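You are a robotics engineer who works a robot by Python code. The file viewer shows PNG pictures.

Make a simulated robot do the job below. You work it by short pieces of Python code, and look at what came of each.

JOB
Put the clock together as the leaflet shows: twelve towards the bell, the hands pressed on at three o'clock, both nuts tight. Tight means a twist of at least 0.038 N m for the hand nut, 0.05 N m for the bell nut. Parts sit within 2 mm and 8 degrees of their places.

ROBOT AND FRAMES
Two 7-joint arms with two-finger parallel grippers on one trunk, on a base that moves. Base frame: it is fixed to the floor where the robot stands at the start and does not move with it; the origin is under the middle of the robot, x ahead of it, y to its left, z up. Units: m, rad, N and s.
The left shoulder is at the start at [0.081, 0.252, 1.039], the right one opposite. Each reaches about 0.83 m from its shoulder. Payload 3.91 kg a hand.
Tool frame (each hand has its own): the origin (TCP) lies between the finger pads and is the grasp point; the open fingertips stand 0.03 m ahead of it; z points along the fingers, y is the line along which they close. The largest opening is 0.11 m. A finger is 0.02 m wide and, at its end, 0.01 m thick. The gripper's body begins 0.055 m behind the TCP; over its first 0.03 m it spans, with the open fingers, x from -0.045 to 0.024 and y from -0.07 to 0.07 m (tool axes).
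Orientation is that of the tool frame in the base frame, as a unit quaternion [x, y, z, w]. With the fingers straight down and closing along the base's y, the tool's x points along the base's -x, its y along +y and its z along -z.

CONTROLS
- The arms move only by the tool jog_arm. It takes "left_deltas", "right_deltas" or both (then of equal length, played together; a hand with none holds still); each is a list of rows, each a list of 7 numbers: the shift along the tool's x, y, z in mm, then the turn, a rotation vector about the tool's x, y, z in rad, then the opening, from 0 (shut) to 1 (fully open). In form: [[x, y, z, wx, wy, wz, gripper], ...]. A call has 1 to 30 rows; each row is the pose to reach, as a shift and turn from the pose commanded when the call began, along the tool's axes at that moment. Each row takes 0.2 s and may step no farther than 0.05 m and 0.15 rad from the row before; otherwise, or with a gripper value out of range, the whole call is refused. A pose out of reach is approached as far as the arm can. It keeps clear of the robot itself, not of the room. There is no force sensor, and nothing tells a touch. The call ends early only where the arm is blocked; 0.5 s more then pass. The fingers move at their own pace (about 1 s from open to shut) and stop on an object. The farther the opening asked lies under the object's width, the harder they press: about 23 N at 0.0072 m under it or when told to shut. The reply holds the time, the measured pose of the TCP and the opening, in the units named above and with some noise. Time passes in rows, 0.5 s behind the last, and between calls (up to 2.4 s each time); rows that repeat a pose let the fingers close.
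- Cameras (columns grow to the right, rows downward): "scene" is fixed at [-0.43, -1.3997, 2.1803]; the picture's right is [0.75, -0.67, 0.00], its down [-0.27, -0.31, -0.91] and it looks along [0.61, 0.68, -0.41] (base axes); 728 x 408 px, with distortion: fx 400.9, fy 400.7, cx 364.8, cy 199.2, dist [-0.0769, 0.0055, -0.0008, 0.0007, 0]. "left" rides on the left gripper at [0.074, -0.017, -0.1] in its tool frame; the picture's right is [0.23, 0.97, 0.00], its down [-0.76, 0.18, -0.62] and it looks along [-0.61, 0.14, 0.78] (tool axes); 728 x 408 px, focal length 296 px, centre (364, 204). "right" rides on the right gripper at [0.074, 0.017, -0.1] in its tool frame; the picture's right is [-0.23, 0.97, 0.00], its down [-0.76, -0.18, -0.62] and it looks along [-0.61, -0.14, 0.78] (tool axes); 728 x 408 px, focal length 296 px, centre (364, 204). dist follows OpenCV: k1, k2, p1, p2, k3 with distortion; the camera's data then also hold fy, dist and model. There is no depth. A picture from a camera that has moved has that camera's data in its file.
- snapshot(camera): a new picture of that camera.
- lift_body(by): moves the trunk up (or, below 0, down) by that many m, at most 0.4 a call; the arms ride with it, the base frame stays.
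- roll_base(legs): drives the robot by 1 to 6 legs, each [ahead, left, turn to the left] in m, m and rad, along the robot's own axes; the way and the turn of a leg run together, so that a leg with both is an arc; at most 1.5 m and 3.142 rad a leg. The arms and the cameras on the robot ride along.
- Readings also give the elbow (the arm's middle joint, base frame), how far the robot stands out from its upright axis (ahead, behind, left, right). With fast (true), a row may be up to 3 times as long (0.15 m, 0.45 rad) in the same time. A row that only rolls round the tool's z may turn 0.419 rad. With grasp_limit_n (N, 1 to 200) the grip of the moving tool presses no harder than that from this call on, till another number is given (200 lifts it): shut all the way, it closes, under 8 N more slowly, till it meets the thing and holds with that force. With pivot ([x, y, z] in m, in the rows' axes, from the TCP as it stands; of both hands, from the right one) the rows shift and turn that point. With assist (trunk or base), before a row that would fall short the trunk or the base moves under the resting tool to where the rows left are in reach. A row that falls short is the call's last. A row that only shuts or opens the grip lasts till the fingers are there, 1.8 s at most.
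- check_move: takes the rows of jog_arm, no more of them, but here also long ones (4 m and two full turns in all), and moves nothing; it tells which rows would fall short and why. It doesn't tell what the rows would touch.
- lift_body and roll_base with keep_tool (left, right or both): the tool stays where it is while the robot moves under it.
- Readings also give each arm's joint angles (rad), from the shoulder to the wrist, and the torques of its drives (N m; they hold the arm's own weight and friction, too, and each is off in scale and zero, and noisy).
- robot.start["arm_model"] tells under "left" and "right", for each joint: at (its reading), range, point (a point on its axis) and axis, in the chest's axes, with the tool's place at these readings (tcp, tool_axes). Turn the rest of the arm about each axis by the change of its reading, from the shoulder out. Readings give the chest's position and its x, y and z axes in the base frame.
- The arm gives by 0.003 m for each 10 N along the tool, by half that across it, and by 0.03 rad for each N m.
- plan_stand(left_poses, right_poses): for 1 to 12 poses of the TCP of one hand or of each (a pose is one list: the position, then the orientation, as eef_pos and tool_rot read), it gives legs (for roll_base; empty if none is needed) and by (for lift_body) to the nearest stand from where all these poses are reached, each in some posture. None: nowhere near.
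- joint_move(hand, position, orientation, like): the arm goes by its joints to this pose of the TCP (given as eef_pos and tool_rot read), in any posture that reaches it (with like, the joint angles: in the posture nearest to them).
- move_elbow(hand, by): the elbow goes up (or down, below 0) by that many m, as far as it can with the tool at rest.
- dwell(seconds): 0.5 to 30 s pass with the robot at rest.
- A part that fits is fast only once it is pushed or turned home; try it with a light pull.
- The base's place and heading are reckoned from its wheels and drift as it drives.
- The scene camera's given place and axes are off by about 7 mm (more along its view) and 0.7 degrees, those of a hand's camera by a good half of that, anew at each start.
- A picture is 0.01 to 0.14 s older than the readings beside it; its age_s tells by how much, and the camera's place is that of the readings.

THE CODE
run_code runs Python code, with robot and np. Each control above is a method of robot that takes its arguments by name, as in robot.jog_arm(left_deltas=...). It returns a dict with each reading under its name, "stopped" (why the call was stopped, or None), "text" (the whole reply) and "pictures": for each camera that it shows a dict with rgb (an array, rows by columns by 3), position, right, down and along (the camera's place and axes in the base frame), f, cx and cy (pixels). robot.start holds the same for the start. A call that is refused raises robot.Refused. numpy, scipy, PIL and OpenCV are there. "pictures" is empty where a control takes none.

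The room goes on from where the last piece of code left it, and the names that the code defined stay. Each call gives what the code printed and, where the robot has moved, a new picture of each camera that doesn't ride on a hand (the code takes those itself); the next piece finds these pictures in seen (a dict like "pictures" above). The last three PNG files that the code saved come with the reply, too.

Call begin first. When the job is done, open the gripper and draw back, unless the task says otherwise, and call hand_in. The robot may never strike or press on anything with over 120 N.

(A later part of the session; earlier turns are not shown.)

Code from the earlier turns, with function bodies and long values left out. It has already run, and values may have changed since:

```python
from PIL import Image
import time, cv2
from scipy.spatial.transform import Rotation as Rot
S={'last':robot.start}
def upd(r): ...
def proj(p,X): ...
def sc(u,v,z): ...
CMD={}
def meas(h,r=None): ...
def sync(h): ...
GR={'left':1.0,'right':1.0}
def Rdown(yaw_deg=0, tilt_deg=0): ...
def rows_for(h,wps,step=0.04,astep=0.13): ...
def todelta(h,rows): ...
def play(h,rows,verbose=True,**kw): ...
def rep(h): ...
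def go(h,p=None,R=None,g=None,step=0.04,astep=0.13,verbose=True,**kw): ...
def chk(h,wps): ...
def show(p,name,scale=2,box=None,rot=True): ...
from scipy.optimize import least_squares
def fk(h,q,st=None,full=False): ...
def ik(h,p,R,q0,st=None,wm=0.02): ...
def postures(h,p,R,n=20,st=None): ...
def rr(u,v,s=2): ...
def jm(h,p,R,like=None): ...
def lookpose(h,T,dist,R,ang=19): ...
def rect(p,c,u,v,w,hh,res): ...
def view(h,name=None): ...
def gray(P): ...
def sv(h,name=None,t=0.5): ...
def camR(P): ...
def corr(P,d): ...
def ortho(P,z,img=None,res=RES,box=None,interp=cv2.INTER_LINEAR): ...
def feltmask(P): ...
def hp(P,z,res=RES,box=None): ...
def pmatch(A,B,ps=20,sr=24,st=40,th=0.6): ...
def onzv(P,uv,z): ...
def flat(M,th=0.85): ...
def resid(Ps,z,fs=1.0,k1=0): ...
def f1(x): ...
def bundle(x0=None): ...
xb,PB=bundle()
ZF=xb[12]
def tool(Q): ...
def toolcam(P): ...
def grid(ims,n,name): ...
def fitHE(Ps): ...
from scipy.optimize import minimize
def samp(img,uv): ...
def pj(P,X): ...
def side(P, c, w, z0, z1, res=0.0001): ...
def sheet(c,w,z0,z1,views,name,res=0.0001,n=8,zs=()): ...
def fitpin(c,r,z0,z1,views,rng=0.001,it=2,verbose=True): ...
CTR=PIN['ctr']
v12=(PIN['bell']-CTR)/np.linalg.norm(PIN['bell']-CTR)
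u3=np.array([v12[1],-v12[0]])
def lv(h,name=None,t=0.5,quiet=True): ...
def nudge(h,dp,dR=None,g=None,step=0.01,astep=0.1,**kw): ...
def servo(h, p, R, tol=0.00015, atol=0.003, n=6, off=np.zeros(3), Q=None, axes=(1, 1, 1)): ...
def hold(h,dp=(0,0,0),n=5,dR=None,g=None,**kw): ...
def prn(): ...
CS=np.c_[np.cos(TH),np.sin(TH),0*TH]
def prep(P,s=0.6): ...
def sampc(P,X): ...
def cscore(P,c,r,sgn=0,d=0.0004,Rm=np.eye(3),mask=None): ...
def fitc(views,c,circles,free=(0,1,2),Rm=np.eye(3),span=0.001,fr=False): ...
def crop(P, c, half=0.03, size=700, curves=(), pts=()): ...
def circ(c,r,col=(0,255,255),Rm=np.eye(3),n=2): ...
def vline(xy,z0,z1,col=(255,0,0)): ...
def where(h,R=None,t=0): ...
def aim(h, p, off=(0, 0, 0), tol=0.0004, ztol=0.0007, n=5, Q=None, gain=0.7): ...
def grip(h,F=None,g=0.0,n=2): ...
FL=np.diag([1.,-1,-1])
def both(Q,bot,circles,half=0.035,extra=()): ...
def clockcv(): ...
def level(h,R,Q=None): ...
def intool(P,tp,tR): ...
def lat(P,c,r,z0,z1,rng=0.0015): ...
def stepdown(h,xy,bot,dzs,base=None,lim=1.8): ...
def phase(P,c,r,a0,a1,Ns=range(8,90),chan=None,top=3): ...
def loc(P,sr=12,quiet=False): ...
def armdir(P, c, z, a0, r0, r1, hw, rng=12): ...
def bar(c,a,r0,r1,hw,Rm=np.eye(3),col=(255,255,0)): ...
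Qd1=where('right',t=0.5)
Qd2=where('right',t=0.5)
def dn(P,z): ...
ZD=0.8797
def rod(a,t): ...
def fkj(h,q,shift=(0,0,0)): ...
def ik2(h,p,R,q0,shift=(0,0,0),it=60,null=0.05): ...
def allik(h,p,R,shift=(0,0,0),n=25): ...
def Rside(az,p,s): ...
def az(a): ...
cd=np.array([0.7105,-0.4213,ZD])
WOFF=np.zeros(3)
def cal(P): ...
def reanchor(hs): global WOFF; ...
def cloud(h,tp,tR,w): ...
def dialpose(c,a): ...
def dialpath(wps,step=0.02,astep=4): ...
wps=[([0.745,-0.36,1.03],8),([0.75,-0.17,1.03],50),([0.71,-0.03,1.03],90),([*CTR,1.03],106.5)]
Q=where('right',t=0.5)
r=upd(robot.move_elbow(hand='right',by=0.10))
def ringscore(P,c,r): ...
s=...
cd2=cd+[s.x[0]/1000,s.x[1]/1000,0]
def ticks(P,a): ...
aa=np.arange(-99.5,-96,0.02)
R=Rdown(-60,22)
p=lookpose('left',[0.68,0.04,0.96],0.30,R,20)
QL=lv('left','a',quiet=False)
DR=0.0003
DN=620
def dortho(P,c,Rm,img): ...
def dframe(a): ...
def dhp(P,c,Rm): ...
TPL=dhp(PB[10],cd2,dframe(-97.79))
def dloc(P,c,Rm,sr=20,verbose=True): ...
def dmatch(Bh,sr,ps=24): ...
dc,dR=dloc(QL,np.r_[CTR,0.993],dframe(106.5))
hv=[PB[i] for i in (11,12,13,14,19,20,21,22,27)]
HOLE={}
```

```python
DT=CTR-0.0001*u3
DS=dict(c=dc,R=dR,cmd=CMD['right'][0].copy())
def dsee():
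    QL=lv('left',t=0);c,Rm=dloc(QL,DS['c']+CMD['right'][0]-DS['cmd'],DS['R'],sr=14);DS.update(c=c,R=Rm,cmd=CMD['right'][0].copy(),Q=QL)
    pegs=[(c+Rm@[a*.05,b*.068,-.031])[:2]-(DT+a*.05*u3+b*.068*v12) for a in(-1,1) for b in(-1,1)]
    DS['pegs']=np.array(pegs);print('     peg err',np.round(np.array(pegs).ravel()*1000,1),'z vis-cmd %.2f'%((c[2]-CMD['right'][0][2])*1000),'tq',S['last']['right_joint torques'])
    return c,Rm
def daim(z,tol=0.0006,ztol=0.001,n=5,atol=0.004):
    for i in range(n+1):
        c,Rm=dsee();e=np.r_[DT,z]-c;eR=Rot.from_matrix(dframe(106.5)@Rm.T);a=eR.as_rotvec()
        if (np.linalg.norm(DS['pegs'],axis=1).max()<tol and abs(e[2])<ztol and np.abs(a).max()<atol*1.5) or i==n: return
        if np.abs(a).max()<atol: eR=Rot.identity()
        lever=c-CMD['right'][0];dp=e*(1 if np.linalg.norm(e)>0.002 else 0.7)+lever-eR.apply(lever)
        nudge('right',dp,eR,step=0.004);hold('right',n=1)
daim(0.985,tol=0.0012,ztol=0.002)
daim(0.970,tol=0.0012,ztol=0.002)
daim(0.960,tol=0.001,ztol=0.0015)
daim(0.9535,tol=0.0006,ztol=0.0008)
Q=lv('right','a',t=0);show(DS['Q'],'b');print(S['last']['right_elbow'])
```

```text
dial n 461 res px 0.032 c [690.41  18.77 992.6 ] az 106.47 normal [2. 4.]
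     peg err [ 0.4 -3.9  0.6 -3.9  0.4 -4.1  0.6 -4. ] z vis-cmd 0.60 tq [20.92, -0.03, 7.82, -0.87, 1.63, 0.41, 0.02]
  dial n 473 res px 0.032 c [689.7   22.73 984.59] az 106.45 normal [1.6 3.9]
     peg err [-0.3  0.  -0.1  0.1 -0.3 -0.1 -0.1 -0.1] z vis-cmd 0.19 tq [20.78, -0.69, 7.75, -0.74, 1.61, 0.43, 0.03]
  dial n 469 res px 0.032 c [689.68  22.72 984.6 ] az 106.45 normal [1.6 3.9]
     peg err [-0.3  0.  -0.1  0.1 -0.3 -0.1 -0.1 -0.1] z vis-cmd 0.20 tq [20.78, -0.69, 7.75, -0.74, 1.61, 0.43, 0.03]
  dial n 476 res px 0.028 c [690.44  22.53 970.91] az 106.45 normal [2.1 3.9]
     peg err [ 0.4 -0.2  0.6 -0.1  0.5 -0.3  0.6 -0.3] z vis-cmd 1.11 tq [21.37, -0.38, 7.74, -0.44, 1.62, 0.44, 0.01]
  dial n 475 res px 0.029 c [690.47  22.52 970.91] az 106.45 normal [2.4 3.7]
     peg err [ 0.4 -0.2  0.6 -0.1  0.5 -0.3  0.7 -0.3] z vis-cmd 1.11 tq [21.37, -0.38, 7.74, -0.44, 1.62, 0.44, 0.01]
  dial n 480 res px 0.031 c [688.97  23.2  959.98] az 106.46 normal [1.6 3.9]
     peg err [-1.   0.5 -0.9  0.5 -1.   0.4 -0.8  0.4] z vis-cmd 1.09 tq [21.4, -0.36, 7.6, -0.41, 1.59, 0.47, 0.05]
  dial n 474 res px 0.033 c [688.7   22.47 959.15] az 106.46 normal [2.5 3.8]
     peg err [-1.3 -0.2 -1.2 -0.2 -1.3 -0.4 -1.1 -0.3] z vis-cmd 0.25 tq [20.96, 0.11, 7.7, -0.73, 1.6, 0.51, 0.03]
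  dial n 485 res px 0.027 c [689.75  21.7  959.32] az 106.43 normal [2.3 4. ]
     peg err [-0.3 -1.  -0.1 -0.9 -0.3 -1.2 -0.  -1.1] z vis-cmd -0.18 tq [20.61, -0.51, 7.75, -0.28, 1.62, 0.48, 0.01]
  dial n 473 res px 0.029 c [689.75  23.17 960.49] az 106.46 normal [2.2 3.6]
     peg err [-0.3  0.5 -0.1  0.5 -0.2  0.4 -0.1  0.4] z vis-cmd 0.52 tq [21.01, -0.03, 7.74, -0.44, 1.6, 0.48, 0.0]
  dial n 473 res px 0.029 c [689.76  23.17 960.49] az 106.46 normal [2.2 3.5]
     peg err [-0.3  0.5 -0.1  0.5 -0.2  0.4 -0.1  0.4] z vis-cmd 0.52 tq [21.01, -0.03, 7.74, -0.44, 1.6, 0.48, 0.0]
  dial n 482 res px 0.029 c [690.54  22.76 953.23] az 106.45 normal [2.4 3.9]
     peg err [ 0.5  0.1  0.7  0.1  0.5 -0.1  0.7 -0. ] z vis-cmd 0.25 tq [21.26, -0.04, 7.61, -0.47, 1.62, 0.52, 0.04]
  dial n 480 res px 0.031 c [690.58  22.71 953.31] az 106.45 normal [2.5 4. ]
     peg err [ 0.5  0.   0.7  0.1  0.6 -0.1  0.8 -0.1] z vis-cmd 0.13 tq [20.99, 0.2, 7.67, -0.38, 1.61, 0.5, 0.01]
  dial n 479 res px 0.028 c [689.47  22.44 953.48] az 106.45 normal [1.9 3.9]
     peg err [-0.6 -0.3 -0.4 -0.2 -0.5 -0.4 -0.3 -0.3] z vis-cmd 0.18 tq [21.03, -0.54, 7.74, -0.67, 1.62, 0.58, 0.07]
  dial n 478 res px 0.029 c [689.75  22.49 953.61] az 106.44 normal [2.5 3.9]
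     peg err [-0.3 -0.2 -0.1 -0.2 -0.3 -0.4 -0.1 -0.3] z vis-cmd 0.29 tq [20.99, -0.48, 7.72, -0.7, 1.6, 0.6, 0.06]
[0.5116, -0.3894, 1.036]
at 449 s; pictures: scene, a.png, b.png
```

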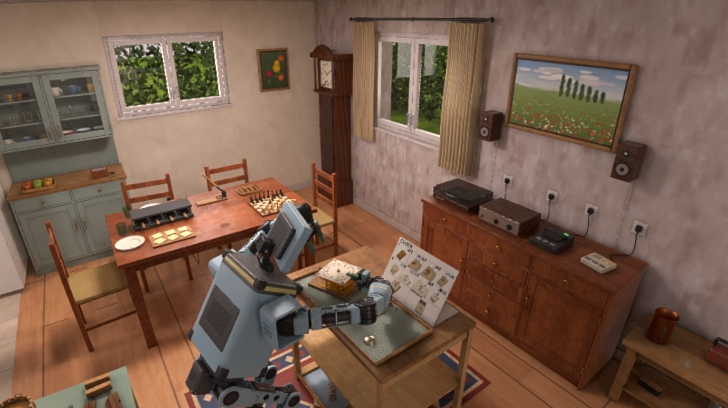

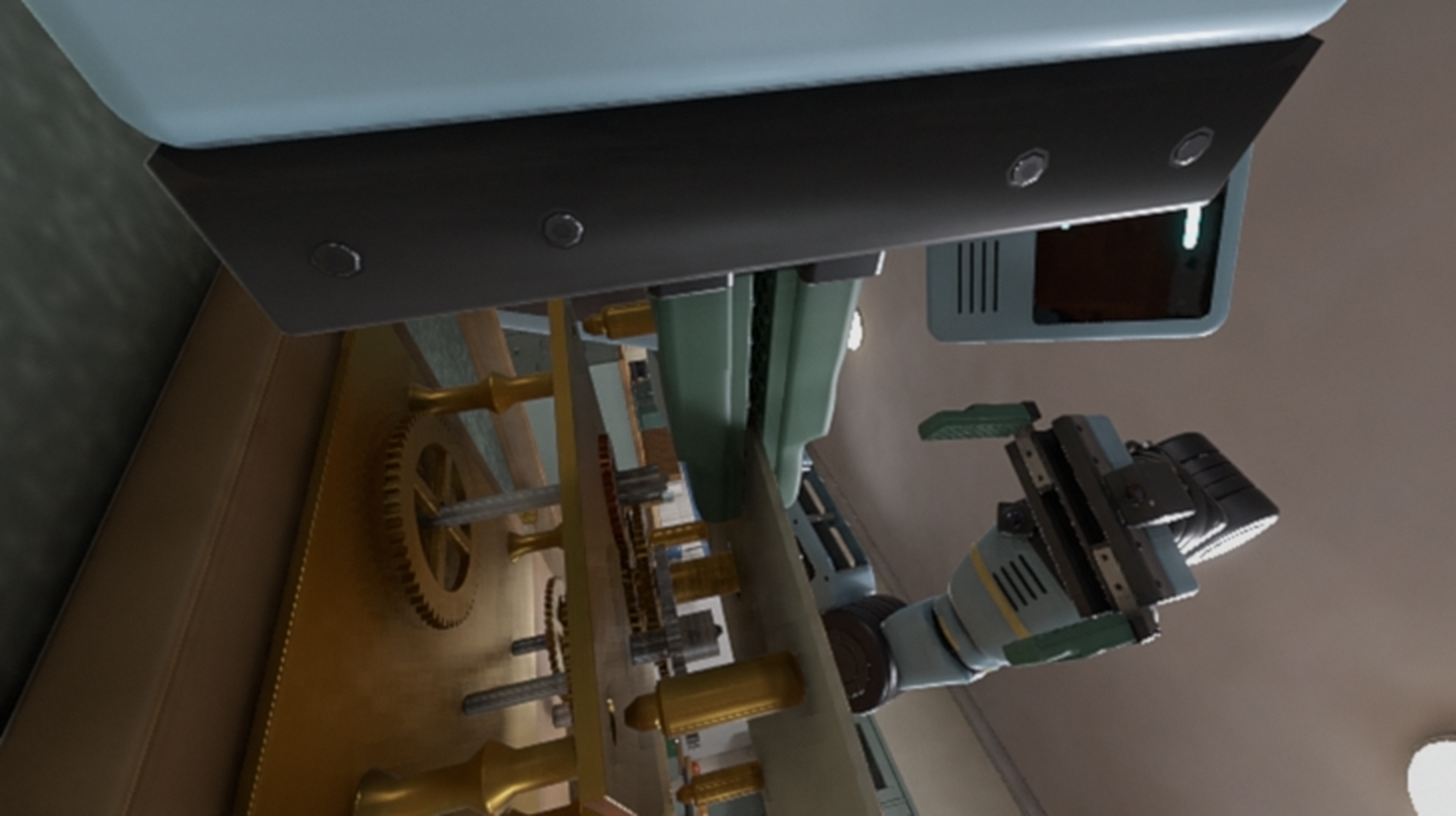

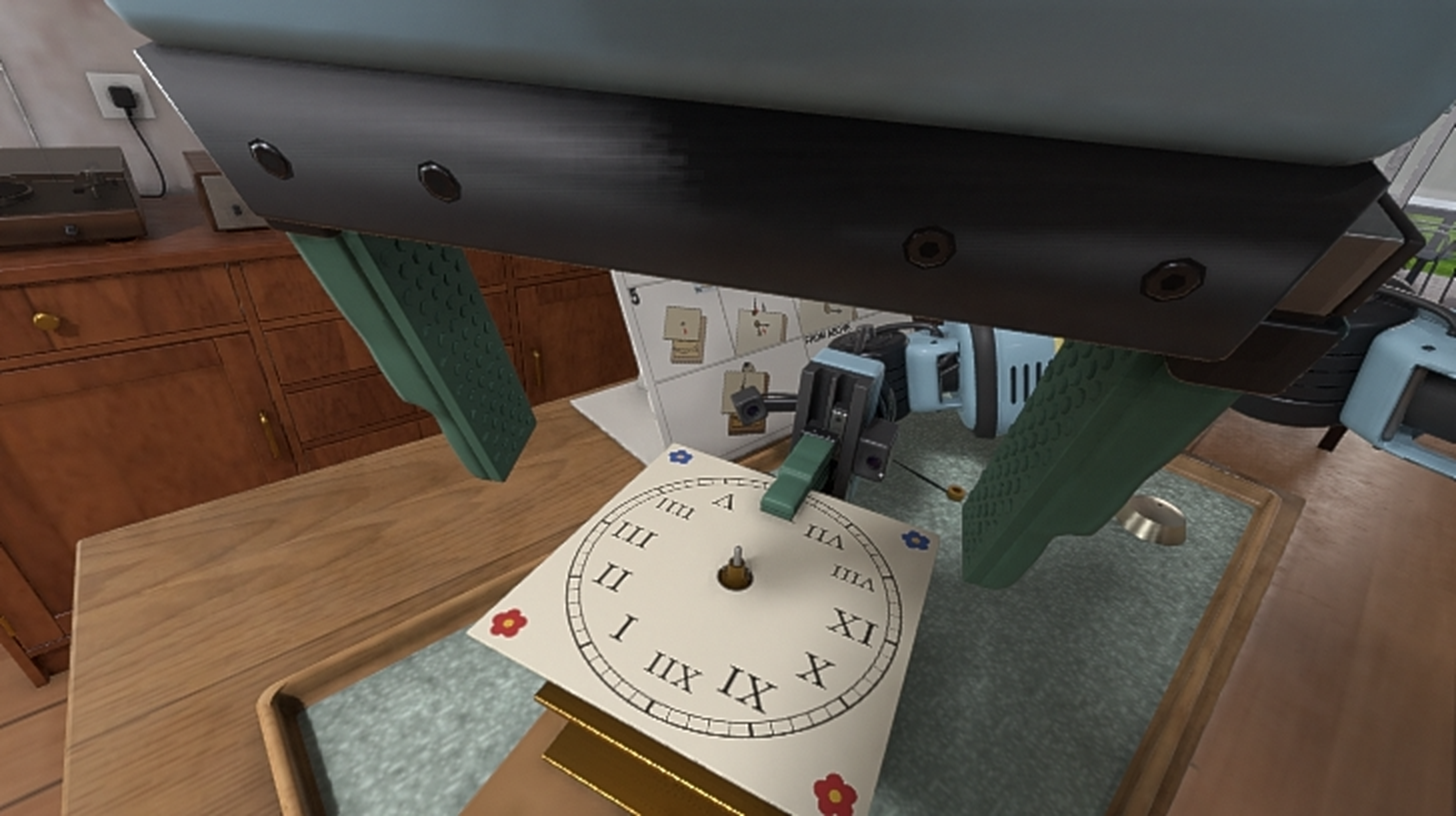

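```python
for dz in [2.5,2,2,1.5,1.2,1.2]:
    hold('right',[0,0,-dz/1000],n=2);c,Rm=dsee()
    if c[2]-CMD['right'][0][2]>0.0018: print('resistance');break
Q=lv('right','a',t=0)
```

```text
dial n 480 res px 0.028 c [690.02  22.49 951.79] az 106.46 normal [2.4 3.9]
     peg err [-0.  -0.2  0.2 -0.2  0.  -0.3  0.2 -0.3] z vis-cmd 0.97 tq [20.78, -0.37, 7.8, -0.59, 1.58, 0.54, -0.02]
  dial n 472 res px 0.028 c [689.66  21.94 948.96] az 106.46 normal [2.1 3.6]
     peg err [-0.3 -0.8 -0.2 -0.7 -0.3 -0.9 -0.1 -0.8] z vis-cmd 0.14 tq [20.58, 0.33, 7.71, -0.46, 1.6, 0.56, 0.01]
  dial n 473 res px 0.026 c [689.88  21.96 946.95] az 106.47 normal [2.5 3.6]
     peg err [-0.1 -0.8  0.  -0.7 -0.1 -0.8  0.  -0.8] z vis-cmd 0.13 tq [20.74, -0.26, 7.77, -0.5, 1.65, 0.48, 0.01]
  dial n 478 res px 0.029 c [689.47  22.57 945.66] az 106.46 normal [1.2 0.1]
     peg err [-0.5 -0.  -0.3  0.  -0.5 -0.1 -0.3 -0.1] z vis-cmd 0.34 tq [20.74, 0.02, 7.13, -0.05, 1.29, 0.27, 0.08]
  dial n 477 res px 0.03 c [689.42  22.61 945.58] az 106.47 normal [-0.1  0.1]
     peg err [-0.5  0.  -0.4  0.  -0.5 -0.1 -0.3 -0.1] z vis-cmd 1.46 tq [19.49, -0.4, 6.88, -0.6, 1.31, 0.34, 0.08]
  dial n 480 res px 0.029 c [689.41  22.62 945.6 ] az 106.48 normal [-0.2 -0. ]
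     peg err [-0.5  0.  -0.4  0.1 -0.5 -0.1 -0.4 -0. ] z vis-cmd 2.68 tq [18.04, -0.1, 5.45, -0.26, 0.66, 0.11, 0.07]
resistance
loc failed 3
at 453 s; pictures: scene, a.png
```

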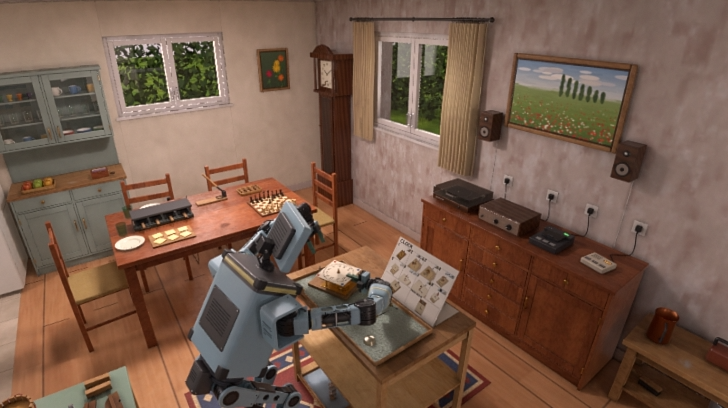

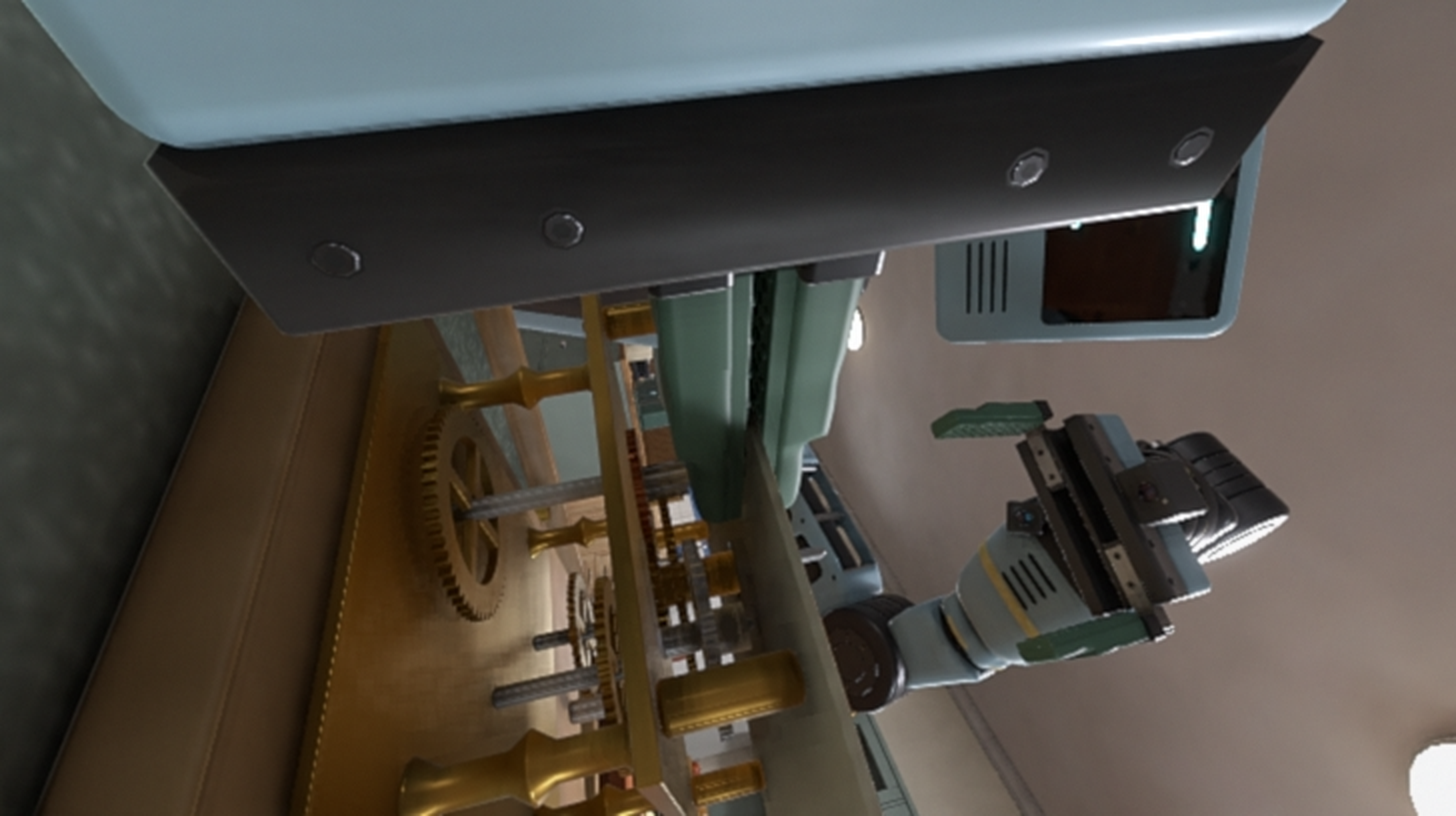

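```python
hold('right',[0,0,0.0022],n=2)
play('right',[(CMD['right'][0],CMD['right'][1],g) for g in [0.04,0.07,0.1,0.1,0.1]])
nudge('right',-az(106.5)*0.05,step=0.006)
DS['cmd']=CMD['right'][0].copy();c,Rm=dsee()
nudge('right',[0,-0.01,0.07],step=0.02)
show(lv('left'),'a')
```

```text
right pos [ 0.7137 -0.0574  0.9442] err mm [-1.0315  0.6675 -0.9189] rot err [ 0.      0.     -0.0014] w 0.011 q [2.131, 0.592, -1.866, 1.216, 0.194, 1.246, -0.309]
  dial n 511 res px 0.03 c [689.45  22.6  945.57] az 106.47 normal [-0.1  0.2]
     peg err [-0.5  0.  -0.3  0.  -0.4 -0.1 -0.3 -0.1] z vis-cmd 0.45 tq [19.35, 0.06, 6.01, -0.65, 0.9, 0.35, 0.05]
at 458 s; pictures: scene, a.png
```

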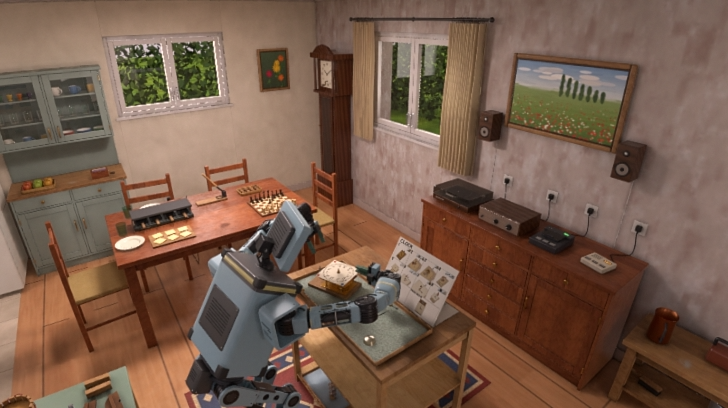

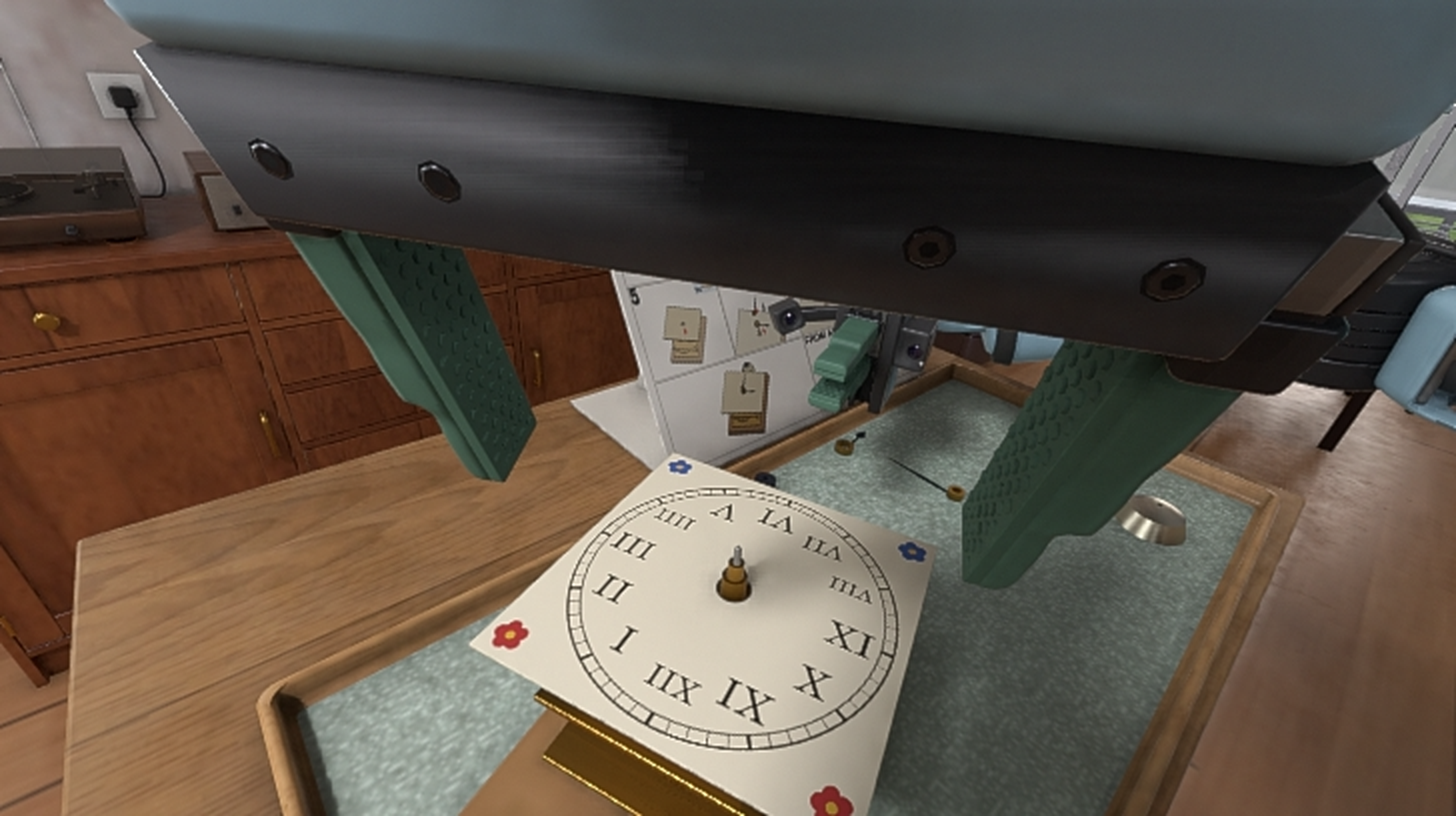

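```python
GR['right']=0.35
wps=[([0.72,-0.15,1.04],Rside(90,0,-1)),([0.70,-0.25,1.04],Rside(50,0,-1)),([0.68,-0.36,1.04],Rside(8,0,-1)),([0.68,-0.36,1.02],Rside(5,45,-1)),([0.66,-0.33,0.99],Rside(0,90,-1)),([0.70,-0.30,0.97],Rdown(40))]
print(chk('right',wps))
for p,R in wps:
    r=go('right',p,R,verbose=False);print(r['right_joint angles'],r['right_elbow'])
reanchor(['right','left'])
Qa=where('right')
go('right',[0.785,-0.275,0.94],Rdown(0),verbose=False);Qb=where('right',t=0.5);show(Qb,'a')
```

```text
every row is in reach
[2.299, 0.911, -1.838, 1.466, 0.188, 1.028, -0.155] [0.4448, -0.4692, 1.0792]
[2.241, 1.382, -1.733, 1.991, 0.241, 0.262, -0.258] [0.3117, -0.5476, 1.0601]
[1.269, 1.656, -0.597, 2.316, 0.093, -0.565, 0.002] [0.2382, -0.564, 1.0373]
[1.665, 1.175, -0.45, 2.063, 1.204, -1.588, -0.998] [0.3633, -0.529, 0.9655]
[2.283, 0.979, -1.197, 1.648, 1.674, -2.021, -0.855] [0.4336, -0.4869, 1.0441]
[2.416, 0.876, -1.475, 1.527, 1.716, -1.85, -0.003] [0.4518, -0.4651, 1.0728]
loc right n 374 res 0.029 dpos [-0.2  -0.23 -0.02] drot [-1.1 -1.   0.9]
loc left n 398 res 0.045 dpos [-1.07  0.93 -0.51] drot [ 1.   0.2 -0. ]
WOFF [-0.001  -0.0002 -0.0036]
  tcp [ 698.52 -299.16  969.46] vis-cmd [-1.48  0.84 -0.54] rot [ 1.   2.2 -3.6] n 375 w 0.039
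  tcp [ 784.35 -276.04  938.78] vis-cmd [-0.65 -1.04 -1.22] rot [-2.5  4.4 -6.2] n 150 w 0.039
at 473 s; pictures: scene, a.png
```

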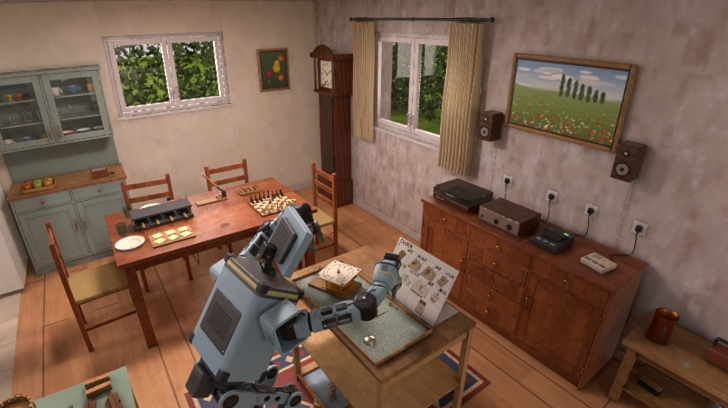

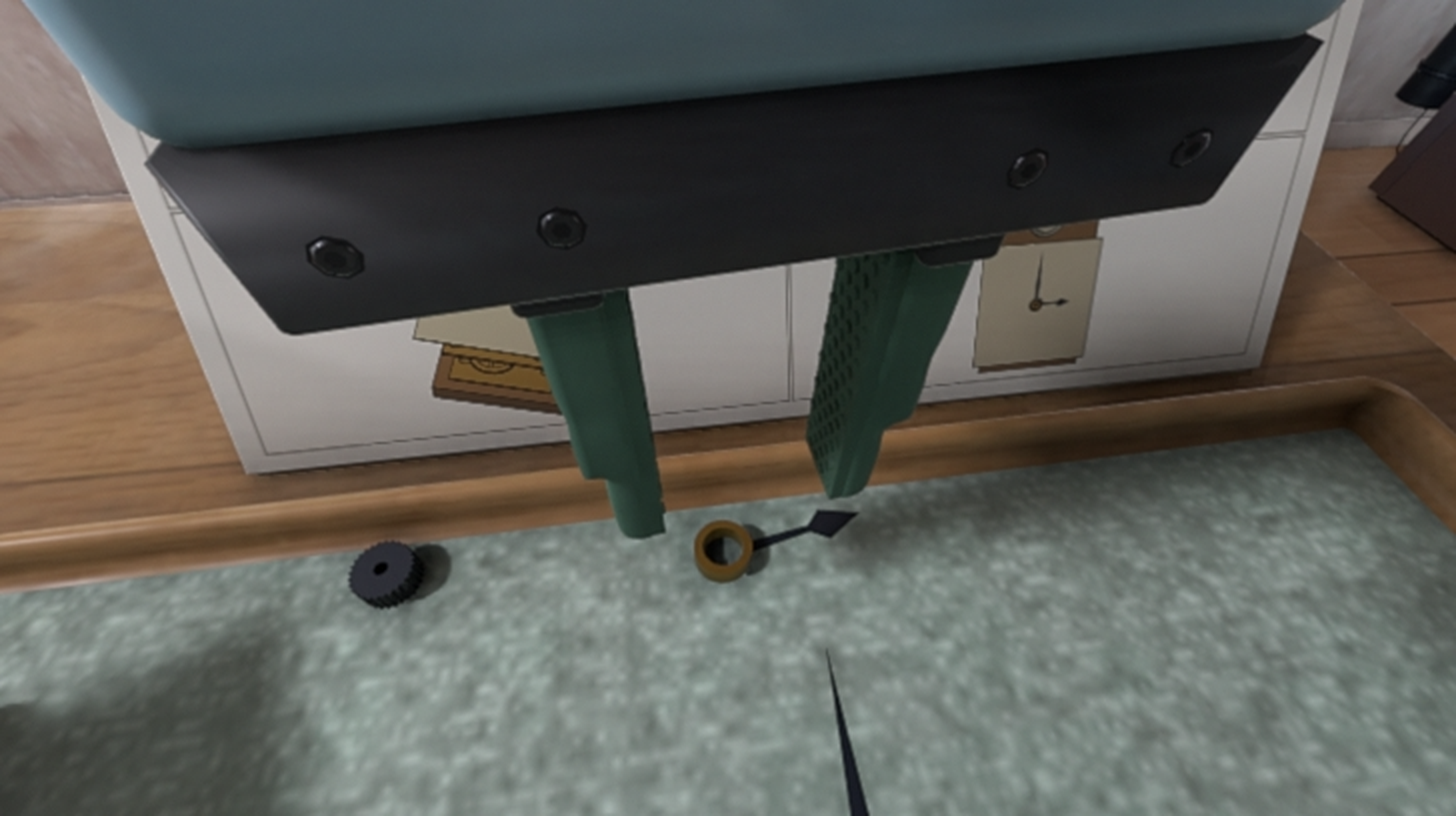

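```python
Vs=[PB[3],PB[5],PB[8],PB[9],Qa,Qb,Qd2]
hh=fitc(Vs,[0.7915,-0.2745,0.8535],[(0,0.0067,0),(0,0.0097,0)],span=0.001,fr=True)
Vm=[PB[4],PB[8],PB[10],Qa,Qd2,PB[26],PB[24]]
hm=fitc(Vm,[0.6765,-0.2905,0.855],[(0,0.0042,0),(0,0.0082,0)],span=0.001,fr=True)
ims=[crop(P,hh+[0,-0.015,-0.003],0.035,400,[circ(hh,0.0067,n=3),circ(hh,0.0097,n=3),circ([*hh[:2],ZF],0.0097,(255,0,0),n=3)]) for P in Vs[1:]]
ims+=[crop(P,hm-[0,0,0.003],0.02,400,[circ(hm,0.0042,n=3),circ(hm,0.0082,n=3),circ([*hm[:2],ZF],0.0082,(255,0,0),n=3)]) for P in Vm[1:]]
grid(ims,4,'a')
# pointer height by agreement between views
def dk(P,z,box): o=ortho(P,z,np.log(gray(P)+5),res=0.0002,box=box)[0];return o
for nm,bx,pr in [('hour',(0.783,0.806,-0.325,-0.29),(Qb,Qd2,PB[3])),('min',(0.695,0.755,-0.305,-0.29),(Qa,Qd2,PB[10]))]:
    print(nm,[(round(z,4),round(np.corrcoef(dk(pr[0],z,bx).ravel(),dk(pr[1],z,bx).ravel())[0,1],2)) for z in np.arange(0.846,0.855,0.001)])
grid([ortho(Qb,z,res=0.00012,box=(0.76,0.85,-0.335,-0.245),interp=cv2.INTER_CUBIC)[0] for z in (ZF,0.862)],2,'b')
```

```text
fit [ 793.04 -273.47  853.66] [6.39 9.75] 0.545
fit [ 678.98 -288.09  853.75] [3.72 3.72] 0.947
hour [(np.float64(0.846), np.float64(0.92)), (np.float64(0.847), np.float64(0.91)), (np.float64(0.848), np.float64(0.8)), (np.float64(0.849), np.float64(0.66)), (np.float64(0.85), np.float64(0.5)), (np.float64(0.851), np.float64(0.36)), (np.float64(0.852), np.float64(0.24)), (np.float64(0.853), np.float64(0.14)), (np.float64(0.854), np.float64(0.06)), (np.float64(0.855), np.float64(-0.02))]
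min [(np.float64(0.846), np.float64(0.97)), (np.float64(0.847), np.float64(0.96)), (np.float64(0.848), np.float64(0.76)), (np.float64(0.849), np.float64(0.52)), (np.float64(0.85), np.float64(0.3)), (np.float64(0.851), np.float64(0.12)), (np.float64(0.852), np.float64(-0.02)), (np.float64(0.853), np.float64(-0.1)), (np.float64(0.854), np.float64(-0.12)), (np.float64(0.855), np.float64(-0.11))]
at 473 s; pictures: a.png, b.png
```

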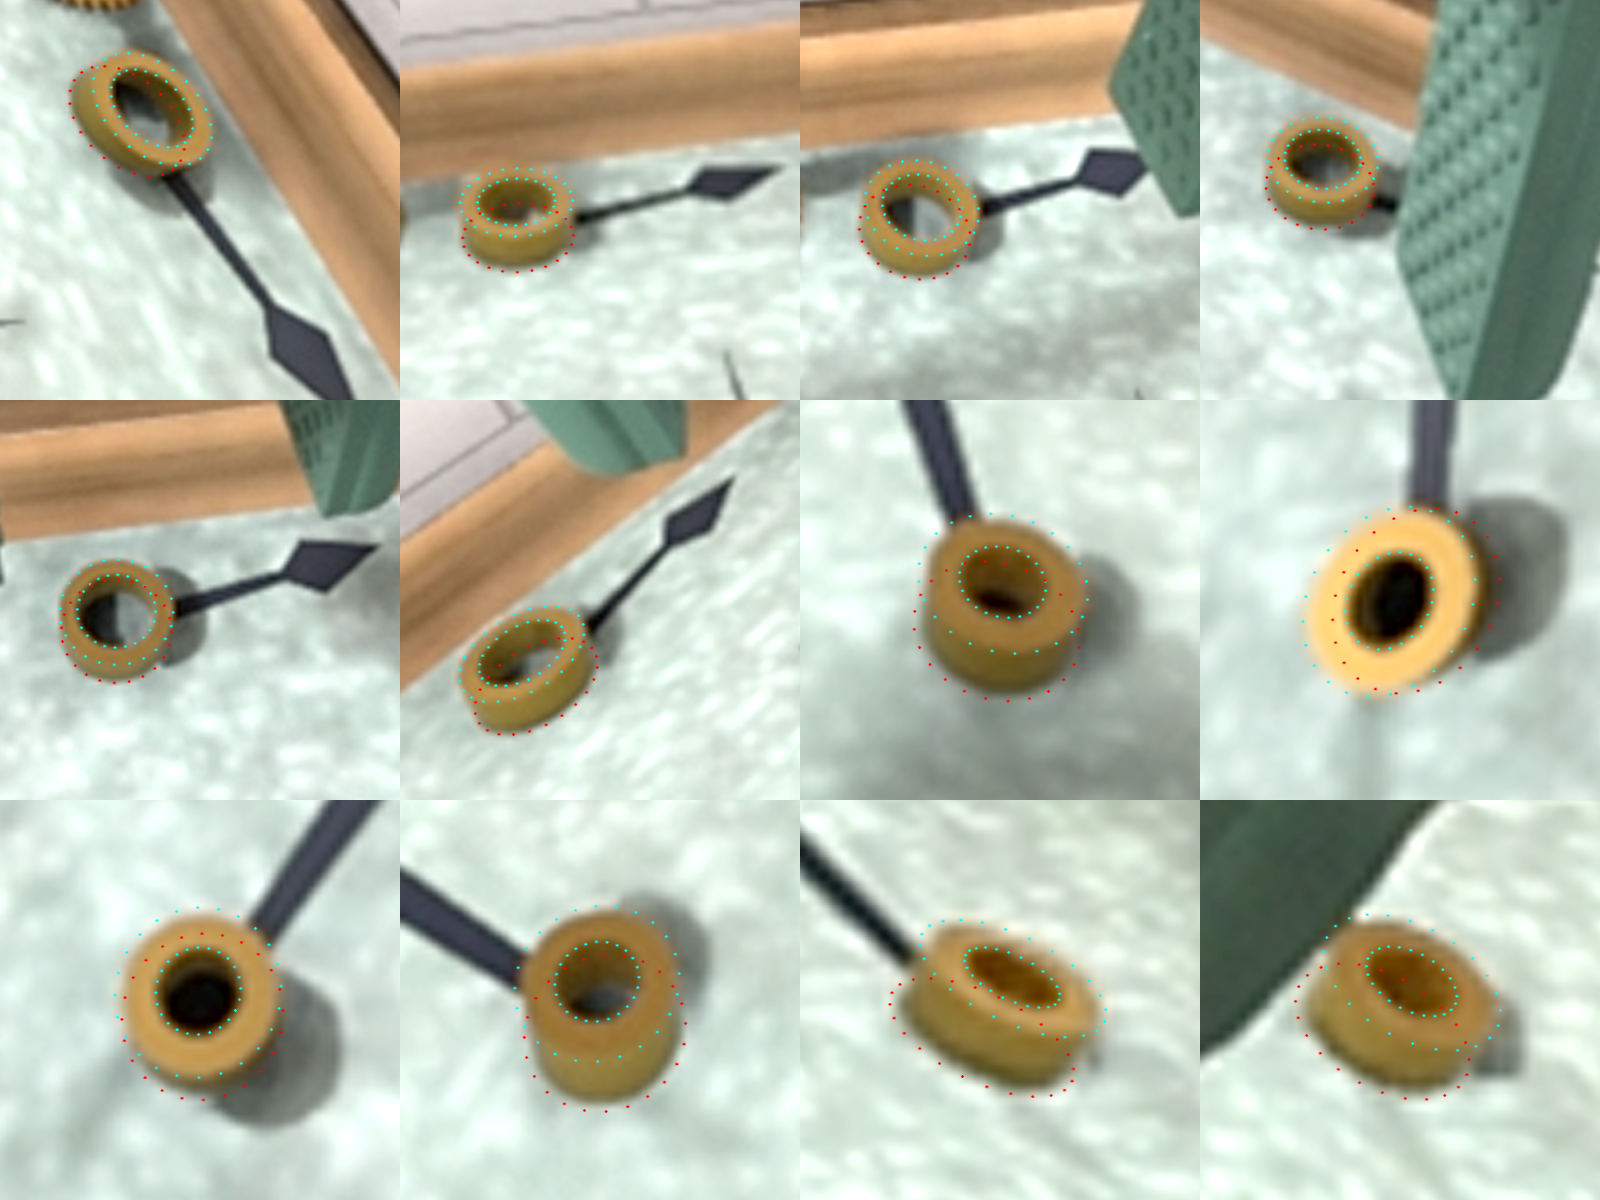

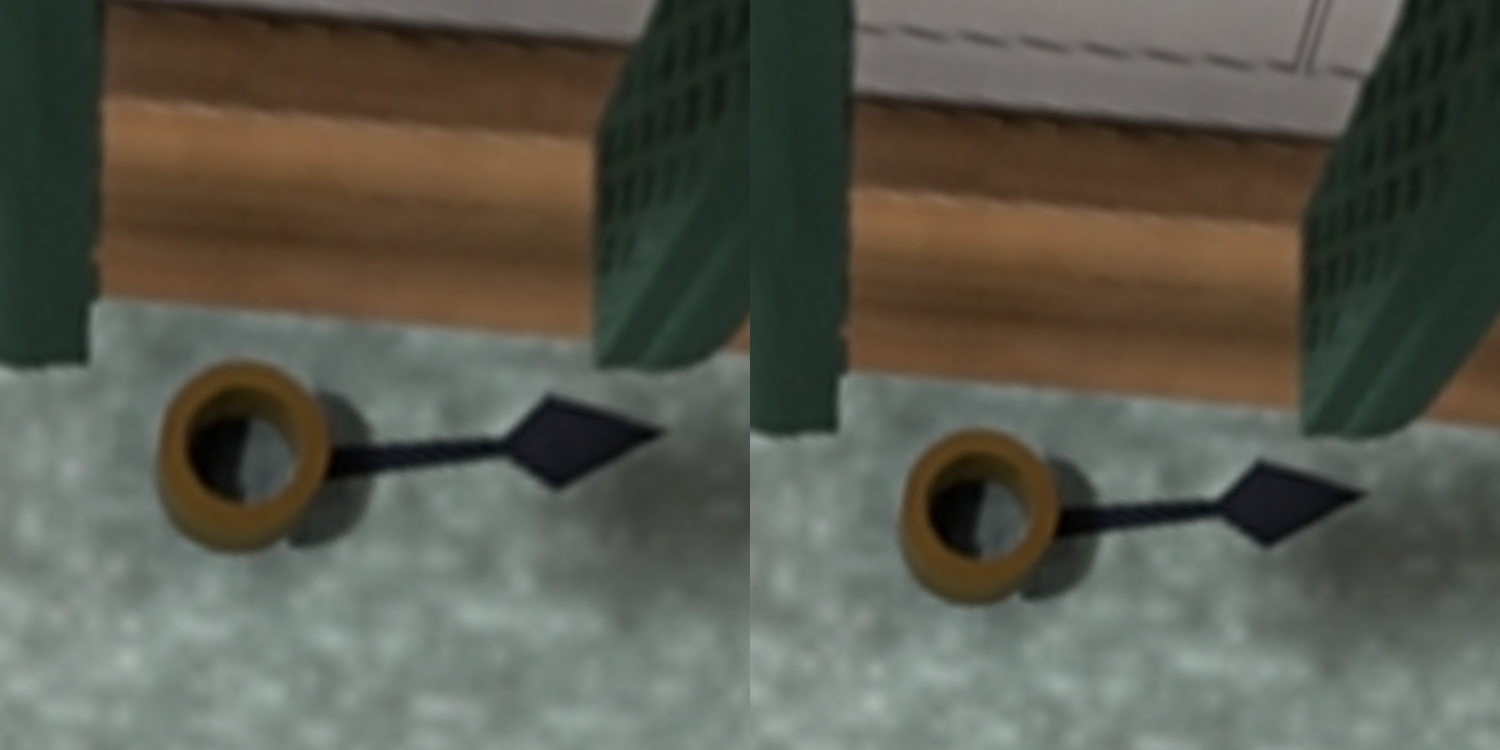

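```python
go('right',[hh[0]+0.001,hh[1],0.915],Rdown(-6),g=0.28,verbose=False);hold('right',n=2)
level('right',Rdown(-6))
aim('right',[hh[0],hh[1],0.895],tol=0.001,ztol=0.002)
Q=aim('right',[hh[0],hh[1],0.8787],tol=0.0007,ztol=0.0005,n=7)
Q=where('right',Rdown(-6))
grid([crop(Q,hh+[0,-0.01,0],0.045,900,[circ(hh,0.0097)])],1,'a')
```

```text
level [ 2.  -2.6  4.7]
  aim err [  0.19   1.67 -18.98] n 111
  aim err [ 0.01 -0.62 -0.54] n 106
  aim err [ -0.    -0.62 -16.83] n 107
  aim err [-0.22 -0.48  0.66] n 104
  aim err [0.47 0.46 0.5 ] n 104
  tcp [ 792.58 -273.93  878.19] vis-cmd [-1.49 -1.18 -1.46] rot [ 1.6 -2.   1. ] n 105 w 0.0309
at 479 s; pictures: scene, a.png
```

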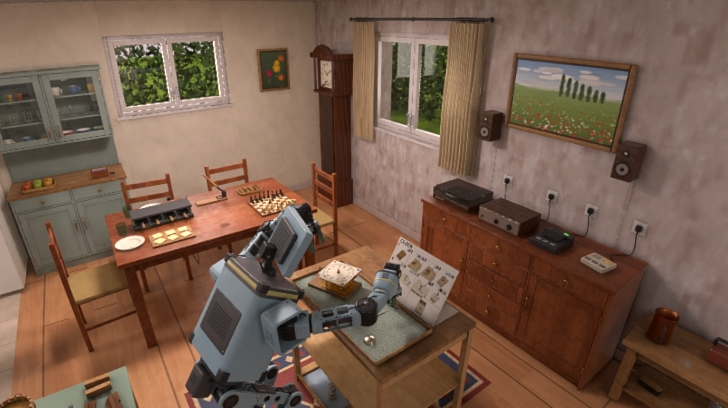

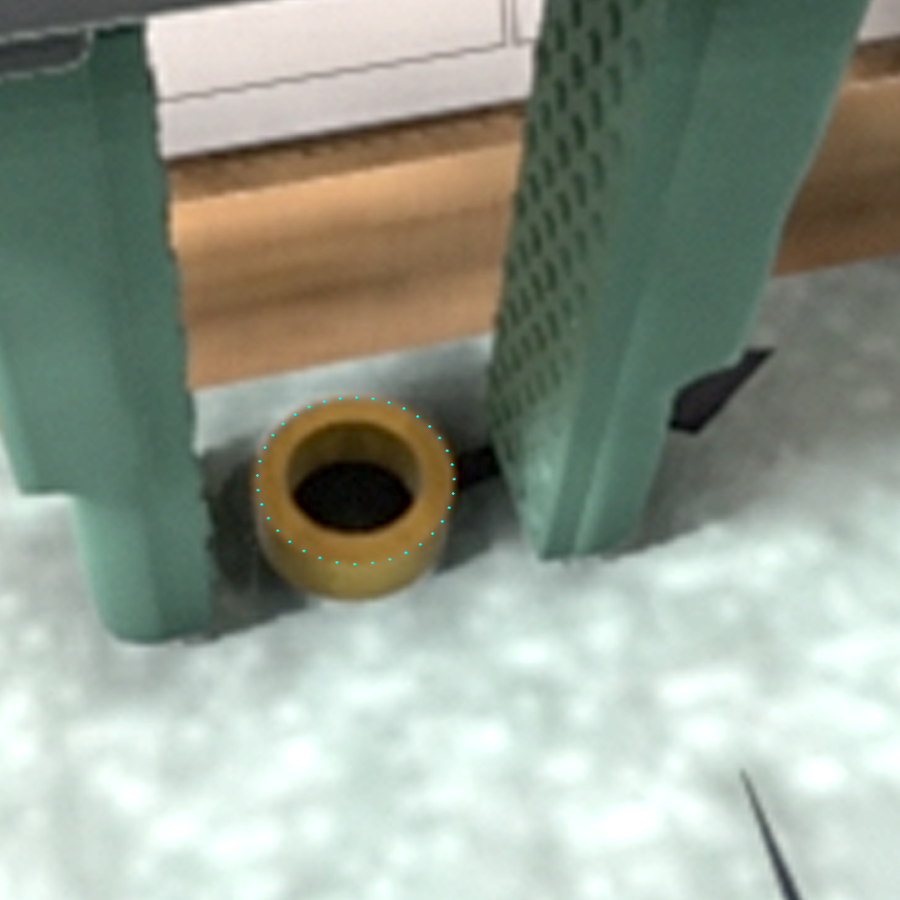

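```python
grip('right',18,n=4);hold('right',n=4)
Q1=where('right',Rdown(-6));tp,tR=tool(Q1)
off=tR.inv().apply(hh-tp);print(off*1000)
nudge('right',[-0.001,0,0.004],step=0.002);nudge('right',[-0.002,0,0.02],step=0.005);nudge('right',[-0.03,0,0.04],step=0.02)
Q2=where('right',t=0.5);T2=toolcam(Q2)
off[1]=0.0003
o2=fitc([T2],off,[(0,0.0064,0),(0,0.00975,0)],free=(0,1),Rm=FL,span=0.0005)
HB=0.0078;bot=o2+[0,0,HB]
at=tR.inv().apply(az(-84.9));at=np.degrees(np.arctan2(at[1],at[0]));print(at)
im1=crop(T2,bot+[0,-0.015,0],0.04,750,[circ(o2,0.00975,n=3),circ(o2,0.0064,n=3),bar(bot-[0,0,0.001],at,0.01,0.051,0.0)])
R=Rdown(-52,42);p=lookpose('left',[*CTR,0.958],0.27,R,20);print(p)
go('left',p+[-0.02,0.03,0.02],R,verbose=False);go('left',p,R)
YH=95.4
go('right',[0.72,-0.17,1.03],Rdown(50),verbose=False)
go('right',[*CTR,1.03],Rdown(YH),step=0.025,verbose=False);hold('right',n=3);rep('right')
Q=where('right',Rdown(YH));QL=lv('left',t=0,quiet=False);tp,tR=tool(Q);b=tp+tR.apply(bot);print(b)
cv=[circ(b,0.00975,n=2),bar(b+[0,0,0.001],16.5,0.01,0.051,0),vline(CTR,0.946,0.976)]
grid([im1,crop(QL,b+[0.01,0,-0.015],0.05,750,cv)],2,'a');show(Q,'b')
```

```text
width 0.0189
  tcp [ 792.61 -273.9   878.08] vis-cmd [-1.46 -1.15 -1.58] rot [ 1.6 -1.9  0.9] n 104 w 0.0189
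[-0.3441  0.4334 24.4175]
  tcp [ 759.11 -273.51  943.14] vis-cmd [-1.95 -0.76 -0.52] rot [ 0.1  2.1 -4.2] n 190 w 0.0189
fit [-0.1  -0.22 24.42] [6.4  9.75] 0.711
-101.04791013209662
[0.6123 0.1085 1.0594]
left pos [0.6138 0.1087 1.0567] err mm [ 1.5364  0.2463 -2.6969] rot err [-0.0013 -0.     -0.0028] w 0.11 q [2.178, 0.684, -0.967, 2.096, -1.611, 1.449, -2.639]
right pos [0.6892 0.0231 1.0295] err mm [-0.7409  0.4459 -0.5   ] rot err [-0.0001  0.0028  0.0048] w 0.0189 q [2.517, 0.099, -1.449, 1.152, 1.826, -1.841, -0.546]
  tcp [ 690.28   22.72 1029.56] vis-cmd [ 0.34  0.06 -0.44] rot [-0.2  1.4 -0.6] n 327 w 0.0189
loc left n 280 res 0.035 dpos [ 0.12 -0.78  0.37] drot [-1.   1.   0.4]
[0.6904 0.0228 0.9973]
at 492 s; pictures: scene, a.png, b.png
```

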